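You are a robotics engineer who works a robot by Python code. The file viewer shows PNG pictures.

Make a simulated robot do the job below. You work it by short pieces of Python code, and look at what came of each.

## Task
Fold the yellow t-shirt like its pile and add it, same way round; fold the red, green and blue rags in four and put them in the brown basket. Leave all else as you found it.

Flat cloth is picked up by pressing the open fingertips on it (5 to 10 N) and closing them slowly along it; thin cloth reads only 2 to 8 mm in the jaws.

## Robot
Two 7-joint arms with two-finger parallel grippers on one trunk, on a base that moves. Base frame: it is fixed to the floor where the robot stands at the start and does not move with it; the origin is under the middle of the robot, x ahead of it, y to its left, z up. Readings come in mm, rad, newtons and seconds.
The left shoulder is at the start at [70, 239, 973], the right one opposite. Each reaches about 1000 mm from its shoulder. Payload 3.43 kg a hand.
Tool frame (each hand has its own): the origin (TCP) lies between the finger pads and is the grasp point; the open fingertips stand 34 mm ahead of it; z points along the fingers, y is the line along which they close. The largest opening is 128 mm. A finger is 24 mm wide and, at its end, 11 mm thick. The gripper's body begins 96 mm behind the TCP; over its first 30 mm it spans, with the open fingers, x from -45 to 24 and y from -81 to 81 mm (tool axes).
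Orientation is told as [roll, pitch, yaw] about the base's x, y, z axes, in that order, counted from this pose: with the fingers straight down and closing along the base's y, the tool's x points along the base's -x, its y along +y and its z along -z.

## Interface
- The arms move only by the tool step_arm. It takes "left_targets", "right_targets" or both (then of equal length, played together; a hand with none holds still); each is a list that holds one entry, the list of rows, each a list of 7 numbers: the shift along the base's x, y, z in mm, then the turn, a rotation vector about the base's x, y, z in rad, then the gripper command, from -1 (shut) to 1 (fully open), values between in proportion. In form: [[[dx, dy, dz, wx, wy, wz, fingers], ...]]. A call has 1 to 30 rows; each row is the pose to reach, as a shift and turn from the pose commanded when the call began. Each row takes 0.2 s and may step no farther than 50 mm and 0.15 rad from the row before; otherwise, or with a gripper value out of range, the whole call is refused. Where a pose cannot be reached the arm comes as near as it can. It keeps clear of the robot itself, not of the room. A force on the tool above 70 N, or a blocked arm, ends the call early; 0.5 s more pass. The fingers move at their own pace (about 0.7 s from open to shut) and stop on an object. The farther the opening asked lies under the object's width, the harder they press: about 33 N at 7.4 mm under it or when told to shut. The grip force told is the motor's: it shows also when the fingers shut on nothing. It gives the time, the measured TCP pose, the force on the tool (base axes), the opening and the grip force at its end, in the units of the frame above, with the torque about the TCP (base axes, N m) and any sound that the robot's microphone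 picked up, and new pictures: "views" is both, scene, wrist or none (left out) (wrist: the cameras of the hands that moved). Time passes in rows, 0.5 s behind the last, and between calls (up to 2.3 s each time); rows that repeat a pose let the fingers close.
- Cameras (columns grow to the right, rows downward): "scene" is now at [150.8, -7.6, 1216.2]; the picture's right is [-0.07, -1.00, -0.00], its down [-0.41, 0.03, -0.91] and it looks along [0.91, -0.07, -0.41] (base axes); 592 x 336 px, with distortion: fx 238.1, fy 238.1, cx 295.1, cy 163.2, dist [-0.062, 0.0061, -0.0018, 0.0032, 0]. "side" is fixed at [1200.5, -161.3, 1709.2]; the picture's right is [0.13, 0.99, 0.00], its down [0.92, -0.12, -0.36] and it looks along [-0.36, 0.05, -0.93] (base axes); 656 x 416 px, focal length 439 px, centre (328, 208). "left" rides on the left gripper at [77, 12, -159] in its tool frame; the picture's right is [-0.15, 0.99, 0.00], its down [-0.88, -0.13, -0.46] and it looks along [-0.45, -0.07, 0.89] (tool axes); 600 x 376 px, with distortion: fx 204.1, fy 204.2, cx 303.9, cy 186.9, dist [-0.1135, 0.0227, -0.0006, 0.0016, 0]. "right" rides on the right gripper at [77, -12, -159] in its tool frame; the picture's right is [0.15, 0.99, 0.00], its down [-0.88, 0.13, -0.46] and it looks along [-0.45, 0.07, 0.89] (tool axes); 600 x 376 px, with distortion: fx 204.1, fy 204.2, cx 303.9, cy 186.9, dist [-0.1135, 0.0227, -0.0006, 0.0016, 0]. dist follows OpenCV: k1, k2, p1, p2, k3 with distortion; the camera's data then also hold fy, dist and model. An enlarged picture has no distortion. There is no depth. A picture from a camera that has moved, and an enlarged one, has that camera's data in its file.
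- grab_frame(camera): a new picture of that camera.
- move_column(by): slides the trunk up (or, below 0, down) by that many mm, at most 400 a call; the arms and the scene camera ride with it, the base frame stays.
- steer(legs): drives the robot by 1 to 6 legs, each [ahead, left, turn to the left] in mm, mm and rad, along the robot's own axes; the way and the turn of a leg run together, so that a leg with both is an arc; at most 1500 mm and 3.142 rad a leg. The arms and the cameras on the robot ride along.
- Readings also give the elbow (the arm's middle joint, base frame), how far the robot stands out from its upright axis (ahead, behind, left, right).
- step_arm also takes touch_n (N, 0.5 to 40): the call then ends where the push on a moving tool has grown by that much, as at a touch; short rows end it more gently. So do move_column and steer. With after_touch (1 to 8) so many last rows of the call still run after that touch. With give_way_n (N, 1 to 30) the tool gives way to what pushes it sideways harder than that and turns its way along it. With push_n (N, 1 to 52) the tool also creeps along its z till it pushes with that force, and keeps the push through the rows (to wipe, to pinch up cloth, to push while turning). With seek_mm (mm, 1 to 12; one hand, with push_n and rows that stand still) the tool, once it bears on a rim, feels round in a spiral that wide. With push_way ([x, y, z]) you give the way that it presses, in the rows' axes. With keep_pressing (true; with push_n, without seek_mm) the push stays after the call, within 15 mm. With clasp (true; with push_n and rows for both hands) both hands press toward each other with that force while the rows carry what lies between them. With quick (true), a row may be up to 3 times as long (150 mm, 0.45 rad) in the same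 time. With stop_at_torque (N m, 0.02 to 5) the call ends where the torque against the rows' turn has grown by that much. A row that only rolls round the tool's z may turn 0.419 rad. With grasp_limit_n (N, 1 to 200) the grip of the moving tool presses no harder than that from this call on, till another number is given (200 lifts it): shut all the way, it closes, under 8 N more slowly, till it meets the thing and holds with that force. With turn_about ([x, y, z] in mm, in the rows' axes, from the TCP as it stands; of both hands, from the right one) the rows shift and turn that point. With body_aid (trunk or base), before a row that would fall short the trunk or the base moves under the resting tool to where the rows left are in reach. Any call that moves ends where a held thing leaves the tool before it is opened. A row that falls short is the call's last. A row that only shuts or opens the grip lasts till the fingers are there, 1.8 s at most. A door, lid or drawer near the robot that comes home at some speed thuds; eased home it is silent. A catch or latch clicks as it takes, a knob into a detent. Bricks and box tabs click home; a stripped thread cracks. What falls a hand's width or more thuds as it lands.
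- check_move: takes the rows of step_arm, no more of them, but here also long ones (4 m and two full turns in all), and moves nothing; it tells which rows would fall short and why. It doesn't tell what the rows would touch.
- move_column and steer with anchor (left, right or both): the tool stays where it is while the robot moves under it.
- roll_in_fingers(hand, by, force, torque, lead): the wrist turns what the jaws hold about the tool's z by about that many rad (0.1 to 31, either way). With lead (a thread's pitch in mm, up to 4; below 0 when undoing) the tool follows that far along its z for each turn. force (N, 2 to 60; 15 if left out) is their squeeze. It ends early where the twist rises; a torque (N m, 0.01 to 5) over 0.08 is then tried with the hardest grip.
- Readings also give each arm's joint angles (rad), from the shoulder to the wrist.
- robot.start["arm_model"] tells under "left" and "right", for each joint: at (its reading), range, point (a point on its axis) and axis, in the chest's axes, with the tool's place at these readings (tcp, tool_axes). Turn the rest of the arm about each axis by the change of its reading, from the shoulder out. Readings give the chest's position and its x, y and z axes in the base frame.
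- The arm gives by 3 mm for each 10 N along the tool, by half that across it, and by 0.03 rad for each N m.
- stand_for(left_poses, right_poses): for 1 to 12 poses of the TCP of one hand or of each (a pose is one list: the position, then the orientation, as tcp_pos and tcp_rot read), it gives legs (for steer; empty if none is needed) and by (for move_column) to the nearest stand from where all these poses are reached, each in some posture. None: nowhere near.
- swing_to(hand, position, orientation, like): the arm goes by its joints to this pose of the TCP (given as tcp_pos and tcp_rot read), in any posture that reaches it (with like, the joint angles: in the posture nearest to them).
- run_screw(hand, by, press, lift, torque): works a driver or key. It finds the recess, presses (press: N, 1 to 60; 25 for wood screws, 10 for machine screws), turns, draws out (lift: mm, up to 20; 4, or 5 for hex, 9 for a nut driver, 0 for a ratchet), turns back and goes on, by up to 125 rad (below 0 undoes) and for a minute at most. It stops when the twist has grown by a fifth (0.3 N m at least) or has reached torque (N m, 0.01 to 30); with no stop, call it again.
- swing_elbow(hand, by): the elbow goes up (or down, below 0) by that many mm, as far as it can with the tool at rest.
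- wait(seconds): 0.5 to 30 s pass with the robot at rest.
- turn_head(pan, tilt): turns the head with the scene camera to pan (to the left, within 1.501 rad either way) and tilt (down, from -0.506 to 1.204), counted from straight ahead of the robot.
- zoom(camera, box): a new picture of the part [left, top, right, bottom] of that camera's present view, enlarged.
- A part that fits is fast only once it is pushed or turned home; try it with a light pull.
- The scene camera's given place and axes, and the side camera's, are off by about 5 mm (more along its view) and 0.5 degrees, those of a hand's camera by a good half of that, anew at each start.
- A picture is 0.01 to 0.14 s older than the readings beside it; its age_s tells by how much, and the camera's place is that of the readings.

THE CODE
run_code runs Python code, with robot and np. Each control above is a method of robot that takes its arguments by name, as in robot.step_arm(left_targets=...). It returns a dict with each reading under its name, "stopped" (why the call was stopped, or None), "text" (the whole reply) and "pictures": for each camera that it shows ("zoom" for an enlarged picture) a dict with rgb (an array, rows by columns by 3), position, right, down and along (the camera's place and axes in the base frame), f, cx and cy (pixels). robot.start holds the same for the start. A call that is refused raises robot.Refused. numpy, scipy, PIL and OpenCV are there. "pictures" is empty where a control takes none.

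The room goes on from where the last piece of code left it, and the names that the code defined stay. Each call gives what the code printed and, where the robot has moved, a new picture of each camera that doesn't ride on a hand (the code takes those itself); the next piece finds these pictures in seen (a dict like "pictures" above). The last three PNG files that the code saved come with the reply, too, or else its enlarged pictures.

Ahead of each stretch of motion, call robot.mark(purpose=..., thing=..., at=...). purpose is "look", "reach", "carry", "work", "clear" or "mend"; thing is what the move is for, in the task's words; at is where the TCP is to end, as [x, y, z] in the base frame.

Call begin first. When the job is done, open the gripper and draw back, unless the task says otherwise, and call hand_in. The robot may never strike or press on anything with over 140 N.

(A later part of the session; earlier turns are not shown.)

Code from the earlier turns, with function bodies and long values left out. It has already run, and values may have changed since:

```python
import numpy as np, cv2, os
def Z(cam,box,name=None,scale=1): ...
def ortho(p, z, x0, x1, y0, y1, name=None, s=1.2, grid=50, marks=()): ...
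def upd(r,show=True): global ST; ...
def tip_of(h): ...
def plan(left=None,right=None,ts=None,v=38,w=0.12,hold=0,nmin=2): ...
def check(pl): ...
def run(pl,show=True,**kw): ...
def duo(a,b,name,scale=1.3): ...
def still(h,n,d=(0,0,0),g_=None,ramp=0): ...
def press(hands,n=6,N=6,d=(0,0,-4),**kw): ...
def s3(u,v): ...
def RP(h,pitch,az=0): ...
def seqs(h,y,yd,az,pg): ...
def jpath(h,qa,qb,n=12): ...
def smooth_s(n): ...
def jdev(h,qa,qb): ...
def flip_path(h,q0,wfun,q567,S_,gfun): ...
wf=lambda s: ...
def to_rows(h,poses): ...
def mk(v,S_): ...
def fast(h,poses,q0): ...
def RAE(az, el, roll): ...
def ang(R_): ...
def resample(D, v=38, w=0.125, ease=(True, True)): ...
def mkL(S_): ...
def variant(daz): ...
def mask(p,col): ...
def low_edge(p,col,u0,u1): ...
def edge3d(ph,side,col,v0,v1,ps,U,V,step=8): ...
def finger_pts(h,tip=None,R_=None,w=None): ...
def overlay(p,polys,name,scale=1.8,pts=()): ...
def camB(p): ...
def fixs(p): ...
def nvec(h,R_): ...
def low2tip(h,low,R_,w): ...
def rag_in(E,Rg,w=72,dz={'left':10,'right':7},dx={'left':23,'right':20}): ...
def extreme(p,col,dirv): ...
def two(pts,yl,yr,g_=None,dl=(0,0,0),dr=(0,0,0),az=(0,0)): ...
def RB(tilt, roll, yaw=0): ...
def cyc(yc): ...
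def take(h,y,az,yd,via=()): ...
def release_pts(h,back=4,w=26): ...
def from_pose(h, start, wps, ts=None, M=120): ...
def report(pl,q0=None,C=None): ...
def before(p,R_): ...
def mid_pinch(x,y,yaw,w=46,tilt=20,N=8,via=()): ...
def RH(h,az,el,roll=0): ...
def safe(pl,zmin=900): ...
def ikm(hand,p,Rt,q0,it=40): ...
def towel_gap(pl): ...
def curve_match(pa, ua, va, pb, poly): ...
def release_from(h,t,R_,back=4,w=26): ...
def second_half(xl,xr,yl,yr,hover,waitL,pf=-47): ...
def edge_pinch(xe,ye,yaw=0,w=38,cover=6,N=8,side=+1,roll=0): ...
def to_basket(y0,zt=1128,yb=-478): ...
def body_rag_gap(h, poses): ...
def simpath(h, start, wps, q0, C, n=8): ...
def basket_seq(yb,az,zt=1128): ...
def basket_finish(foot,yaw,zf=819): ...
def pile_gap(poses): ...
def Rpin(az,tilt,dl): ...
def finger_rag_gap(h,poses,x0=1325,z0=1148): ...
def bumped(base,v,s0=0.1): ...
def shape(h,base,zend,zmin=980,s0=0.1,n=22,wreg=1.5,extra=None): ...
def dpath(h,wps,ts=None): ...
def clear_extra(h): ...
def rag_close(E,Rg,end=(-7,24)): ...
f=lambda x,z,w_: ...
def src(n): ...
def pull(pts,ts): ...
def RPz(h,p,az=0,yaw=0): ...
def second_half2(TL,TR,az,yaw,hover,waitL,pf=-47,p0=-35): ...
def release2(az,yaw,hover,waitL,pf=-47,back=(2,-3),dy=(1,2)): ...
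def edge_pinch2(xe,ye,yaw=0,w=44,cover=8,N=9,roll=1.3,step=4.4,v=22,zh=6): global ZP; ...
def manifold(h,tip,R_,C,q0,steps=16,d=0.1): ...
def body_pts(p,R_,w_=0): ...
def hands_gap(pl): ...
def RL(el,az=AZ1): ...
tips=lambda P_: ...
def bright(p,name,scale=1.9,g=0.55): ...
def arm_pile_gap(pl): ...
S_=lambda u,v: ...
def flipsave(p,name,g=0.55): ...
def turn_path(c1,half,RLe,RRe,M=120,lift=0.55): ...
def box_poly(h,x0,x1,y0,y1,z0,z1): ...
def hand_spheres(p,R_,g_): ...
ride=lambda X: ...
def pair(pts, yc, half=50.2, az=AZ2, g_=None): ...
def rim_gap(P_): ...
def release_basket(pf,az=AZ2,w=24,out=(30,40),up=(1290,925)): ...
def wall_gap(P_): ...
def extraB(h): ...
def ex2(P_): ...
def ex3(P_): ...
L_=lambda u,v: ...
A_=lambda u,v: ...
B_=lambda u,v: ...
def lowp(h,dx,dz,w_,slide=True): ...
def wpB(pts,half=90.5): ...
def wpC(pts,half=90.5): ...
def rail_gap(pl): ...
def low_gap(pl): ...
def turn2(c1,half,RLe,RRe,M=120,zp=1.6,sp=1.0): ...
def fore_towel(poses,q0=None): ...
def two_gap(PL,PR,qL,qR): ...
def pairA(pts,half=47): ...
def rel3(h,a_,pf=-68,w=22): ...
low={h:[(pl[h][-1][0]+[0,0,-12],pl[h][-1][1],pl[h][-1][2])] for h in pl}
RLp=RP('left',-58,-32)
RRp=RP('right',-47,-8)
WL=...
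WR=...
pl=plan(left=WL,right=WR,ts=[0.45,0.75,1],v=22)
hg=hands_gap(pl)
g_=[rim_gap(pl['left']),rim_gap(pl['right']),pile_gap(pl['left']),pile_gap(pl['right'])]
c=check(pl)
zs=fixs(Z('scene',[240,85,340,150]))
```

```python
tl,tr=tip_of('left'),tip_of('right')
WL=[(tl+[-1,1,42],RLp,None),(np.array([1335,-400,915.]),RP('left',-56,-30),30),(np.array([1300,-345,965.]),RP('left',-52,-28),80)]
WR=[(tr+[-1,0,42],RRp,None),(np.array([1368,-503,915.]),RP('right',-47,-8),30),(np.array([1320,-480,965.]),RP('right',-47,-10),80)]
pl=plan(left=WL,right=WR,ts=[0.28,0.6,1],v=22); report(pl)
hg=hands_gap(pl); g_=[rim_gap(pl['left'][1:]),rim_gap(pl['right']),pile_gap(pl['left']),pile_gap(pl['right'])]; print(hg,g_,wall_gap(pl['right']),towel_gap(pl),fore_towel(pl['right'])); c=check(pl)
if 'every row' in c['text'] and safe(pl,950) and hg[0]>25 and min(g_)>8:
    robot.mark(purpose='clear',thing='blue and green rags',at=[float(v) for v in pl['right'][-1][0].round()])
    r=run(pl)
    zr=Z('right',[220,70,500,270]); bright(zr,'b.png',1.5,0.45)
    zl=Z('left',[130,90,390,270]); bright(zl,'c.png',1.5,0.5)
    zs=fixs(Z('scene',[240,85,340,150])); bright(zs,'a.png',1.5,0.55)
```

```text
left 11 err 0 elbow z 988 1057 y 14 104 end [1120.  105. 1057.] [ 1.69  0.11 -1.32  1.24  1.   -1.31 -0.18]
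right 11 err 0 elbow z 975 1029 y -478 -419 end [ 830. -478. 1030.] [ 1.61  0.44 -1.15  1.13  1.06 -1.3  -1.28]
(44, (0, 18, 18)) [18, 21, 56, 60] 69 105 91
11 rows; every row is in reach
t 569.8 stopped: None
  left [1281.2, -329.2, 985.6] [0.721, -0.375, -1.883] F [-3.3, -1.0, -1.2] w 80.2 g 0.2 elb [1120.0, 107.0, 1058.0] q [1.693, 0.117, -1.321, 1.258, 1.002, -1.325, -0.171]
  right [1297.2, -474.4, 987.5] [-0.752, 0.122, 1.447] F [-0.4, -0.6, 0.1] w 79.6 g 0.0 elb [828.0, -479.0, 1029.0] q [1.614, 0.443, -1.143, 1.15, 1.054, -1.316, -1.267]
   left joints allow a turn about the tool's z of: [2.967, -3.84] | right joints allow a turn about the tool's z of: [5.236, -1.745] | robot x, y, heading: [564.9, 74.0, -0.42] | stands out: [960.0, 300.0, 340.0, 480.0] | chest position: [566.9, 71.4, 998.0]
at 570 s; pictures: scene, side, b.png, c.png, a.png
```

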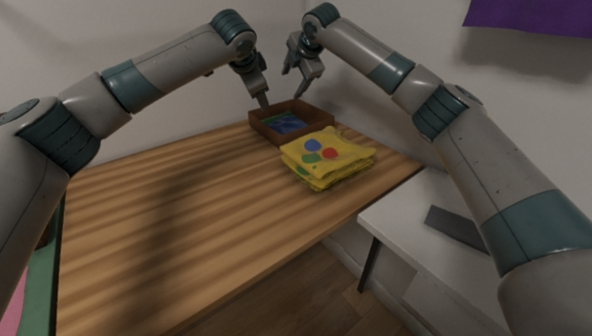

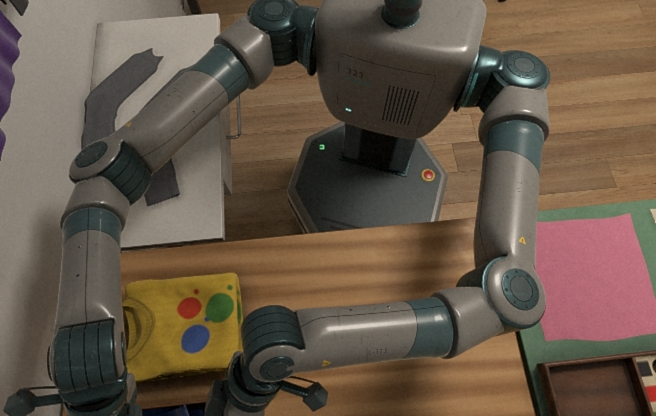

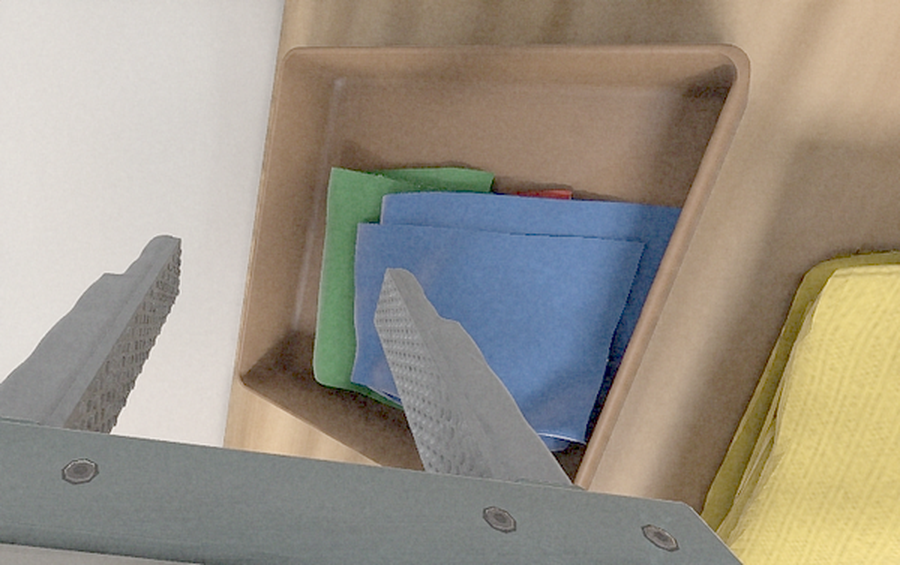

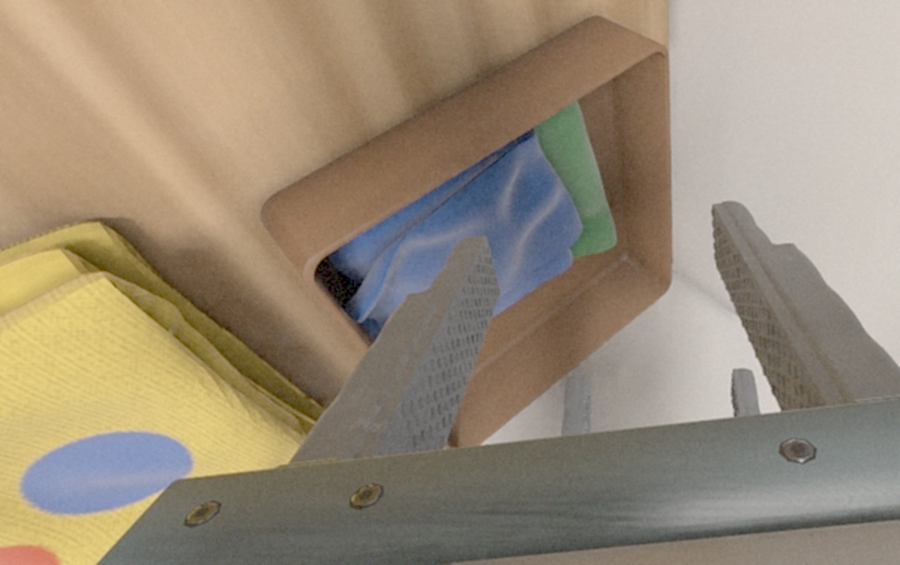

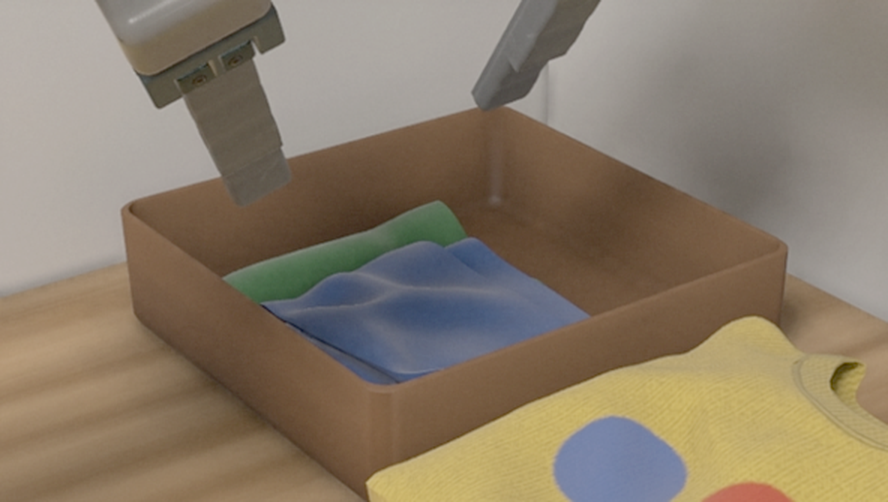

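```python
WL=[(np.array([1265,-210,995.]),RP('left',-50,-24),110),(np.array([1220,-40,1010.]),RP('left',-50,-20),128)]
WR=[(np.array([1280,-400,995.]),RP('right',-48,-10),110),(np.array([1210,-270,1010.]),RP('right',-50,-10),128)]
pl=plan(left=WL,right=WR,ts=[0.45,1],v=36); report(pl)
hg=hands_gap(pl); g_=[rim_gap(pl['left']),rim_gap(pl['right']),pile_gap(pl['left']),pile_gap(pl['right']),towel_gap(pl),fore_towel(pl['right']),rail_gap(pl)]; print(hg,g_,wall_gap(pl['right'])); c=check(pl)
if 'every row' in c['text'] and safe(pl,950) and hg[0]>25 and min(g_)>15:
    robot.mark(purpose='clear',thing='brown basket',at=[float(v) for v in pl['right'][-1][0].round()])
    r=run(pl)
    pr=robot.grab_frame(camera='right')['pictures']['right']; plf=robot.grab_frame(camera='left')['pictures']['left']
    duo(plf,pr,'a.png',1.3)
    zs=fixs(Z('scene',[235,90,395,200])); bright(zs,'b.png',1.7,0.6)
    zd=Z('side',[90,250,280,416]); bright(zd,'c.png',1.5,0.7)
```

```text
left 11 err 0 elbow z 1057 1083 y 113 358 end [1135.  358. 1084.] [ 1.79  0.71 -1.22  2.1   1.22 -1.69  0.04]
right 11 err 0 elbow z 1029 1063 y -480 -456 end [ 846. -456. 1063.] [ 1.7   0.37 -1.15  1.71  1.09 -1.71 -0.73]
(83, (0, 18, 18)) [74, 88, 128, 116, 89, 83, 160] 110
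11 rows; every row is in reach
t 573.4 stopped: None
  left [1199.9, -28.1, 1034.7] [0.726, -0.269, -1.799] F [-2.5, -0.7, -1.4] w 127.8 g 0.0 elb [1135.0, 358.0, 1082.0] q [1.784, 0.703, -1.197, 2.107, 1.227, -1.705, 0.042]
  right [1188.3, -263.8, 1035.1] [-0.71, 0.134, 1.456] F [-1.0, -0.2, 0.8] w 126.8 g 0.0 elb [844.0, -457.0, 1064.0] q [1.702, 0.377, -1.145, 1.724, 1.087, -1.716, -0.717]
   left joints allow a turn about the tool's z of: [3.142, -2.967] | right joints allow a turn about the tool's z of: [3.84, -2.269] | robot x, y, heading: [564.9, 74.0, -0.42] | stands out: [790.0, 300.0, 570.0, 450.0] | chest position: [566.6, 73.0, 996.9]
at 573 s; pictures: scene, side, a.png, b.png, c.png
```

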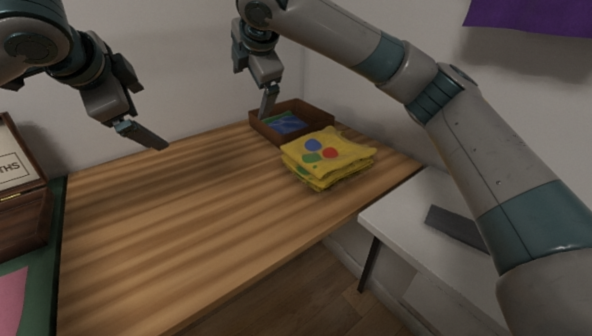

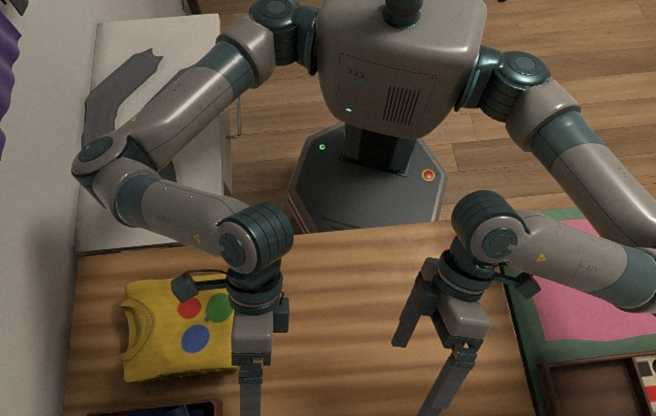

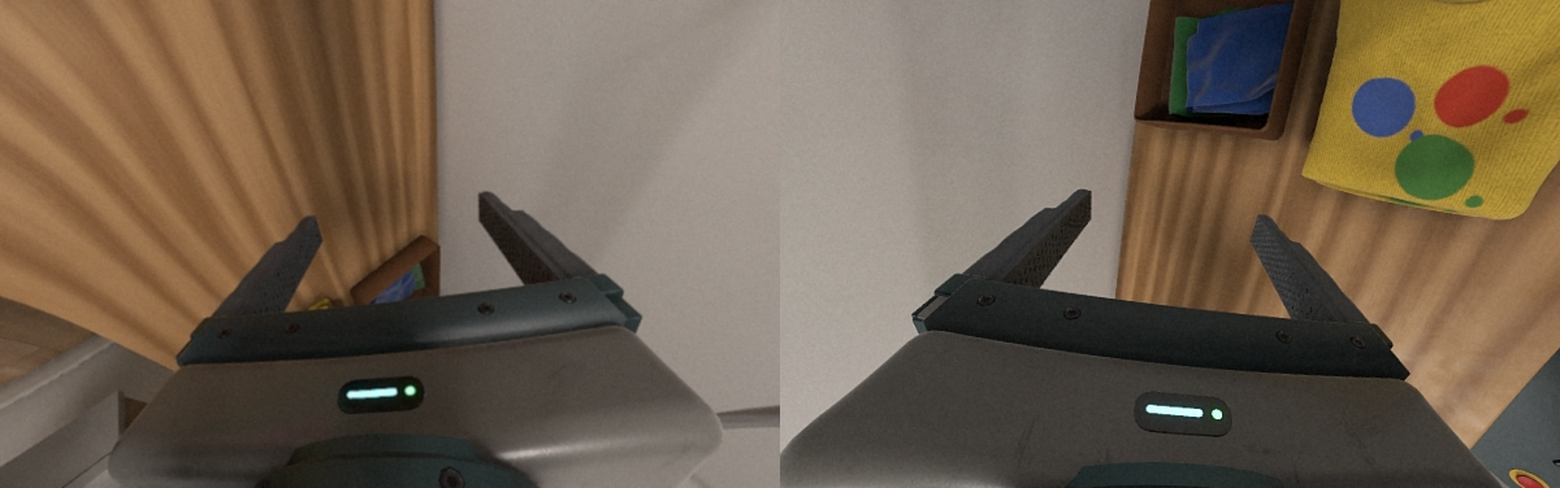

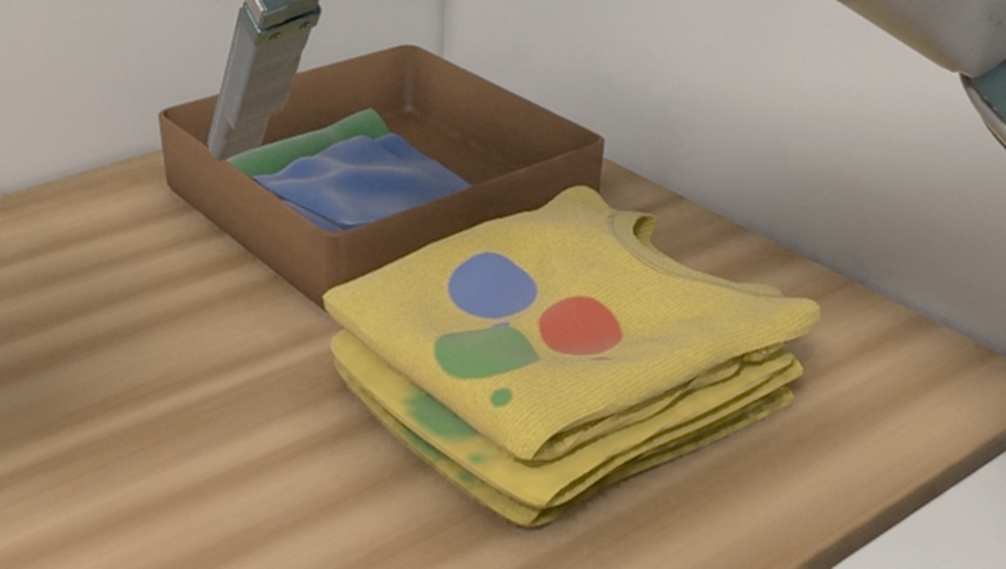

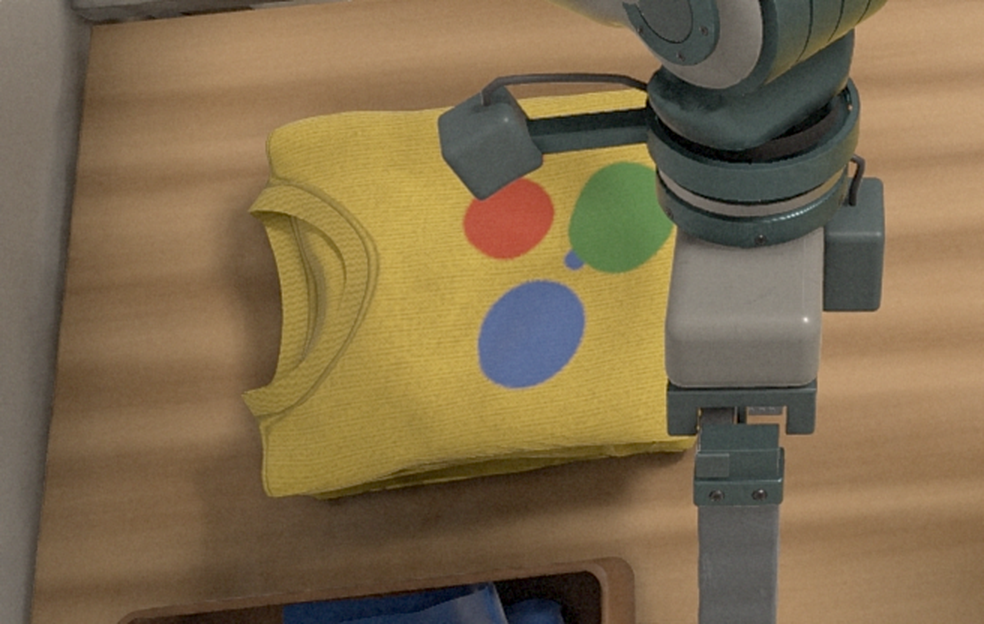

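```python
p0=robot.start['pictures']['side']; p1=robot.grab_frame(camera='side')['pictures']['side']
duo(p0,p1,'a.png',1.25)
zr=Z('right',[265,0,410,115]); ortho(zr,825,1180,1450,-620,-340,'b.png',s=2.4); bright(zr,'c.png',1.4,0.5)
```

```text
at 573 s; pictures: a.png, b.png, c.png
```

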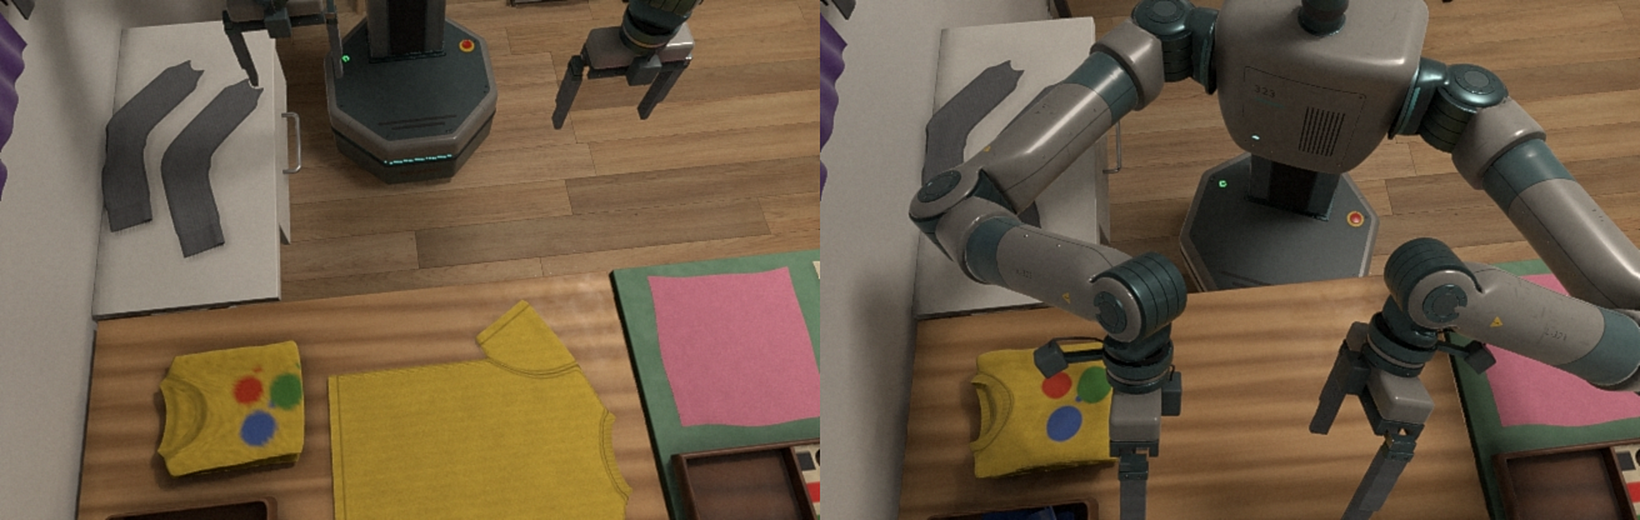

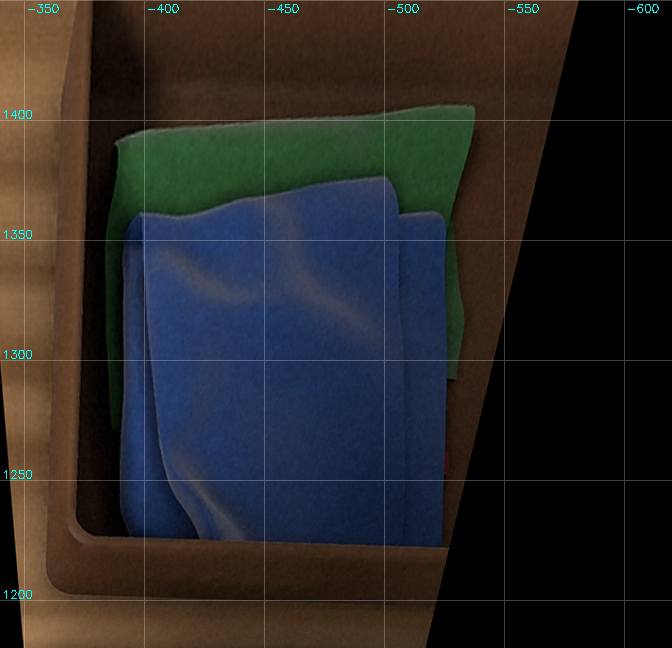

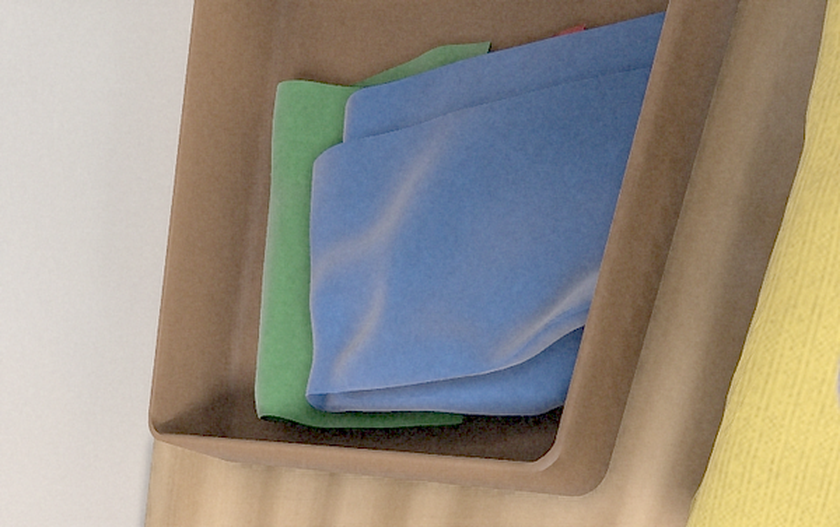

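Request:
hand_in()

```text
Handed in.
```

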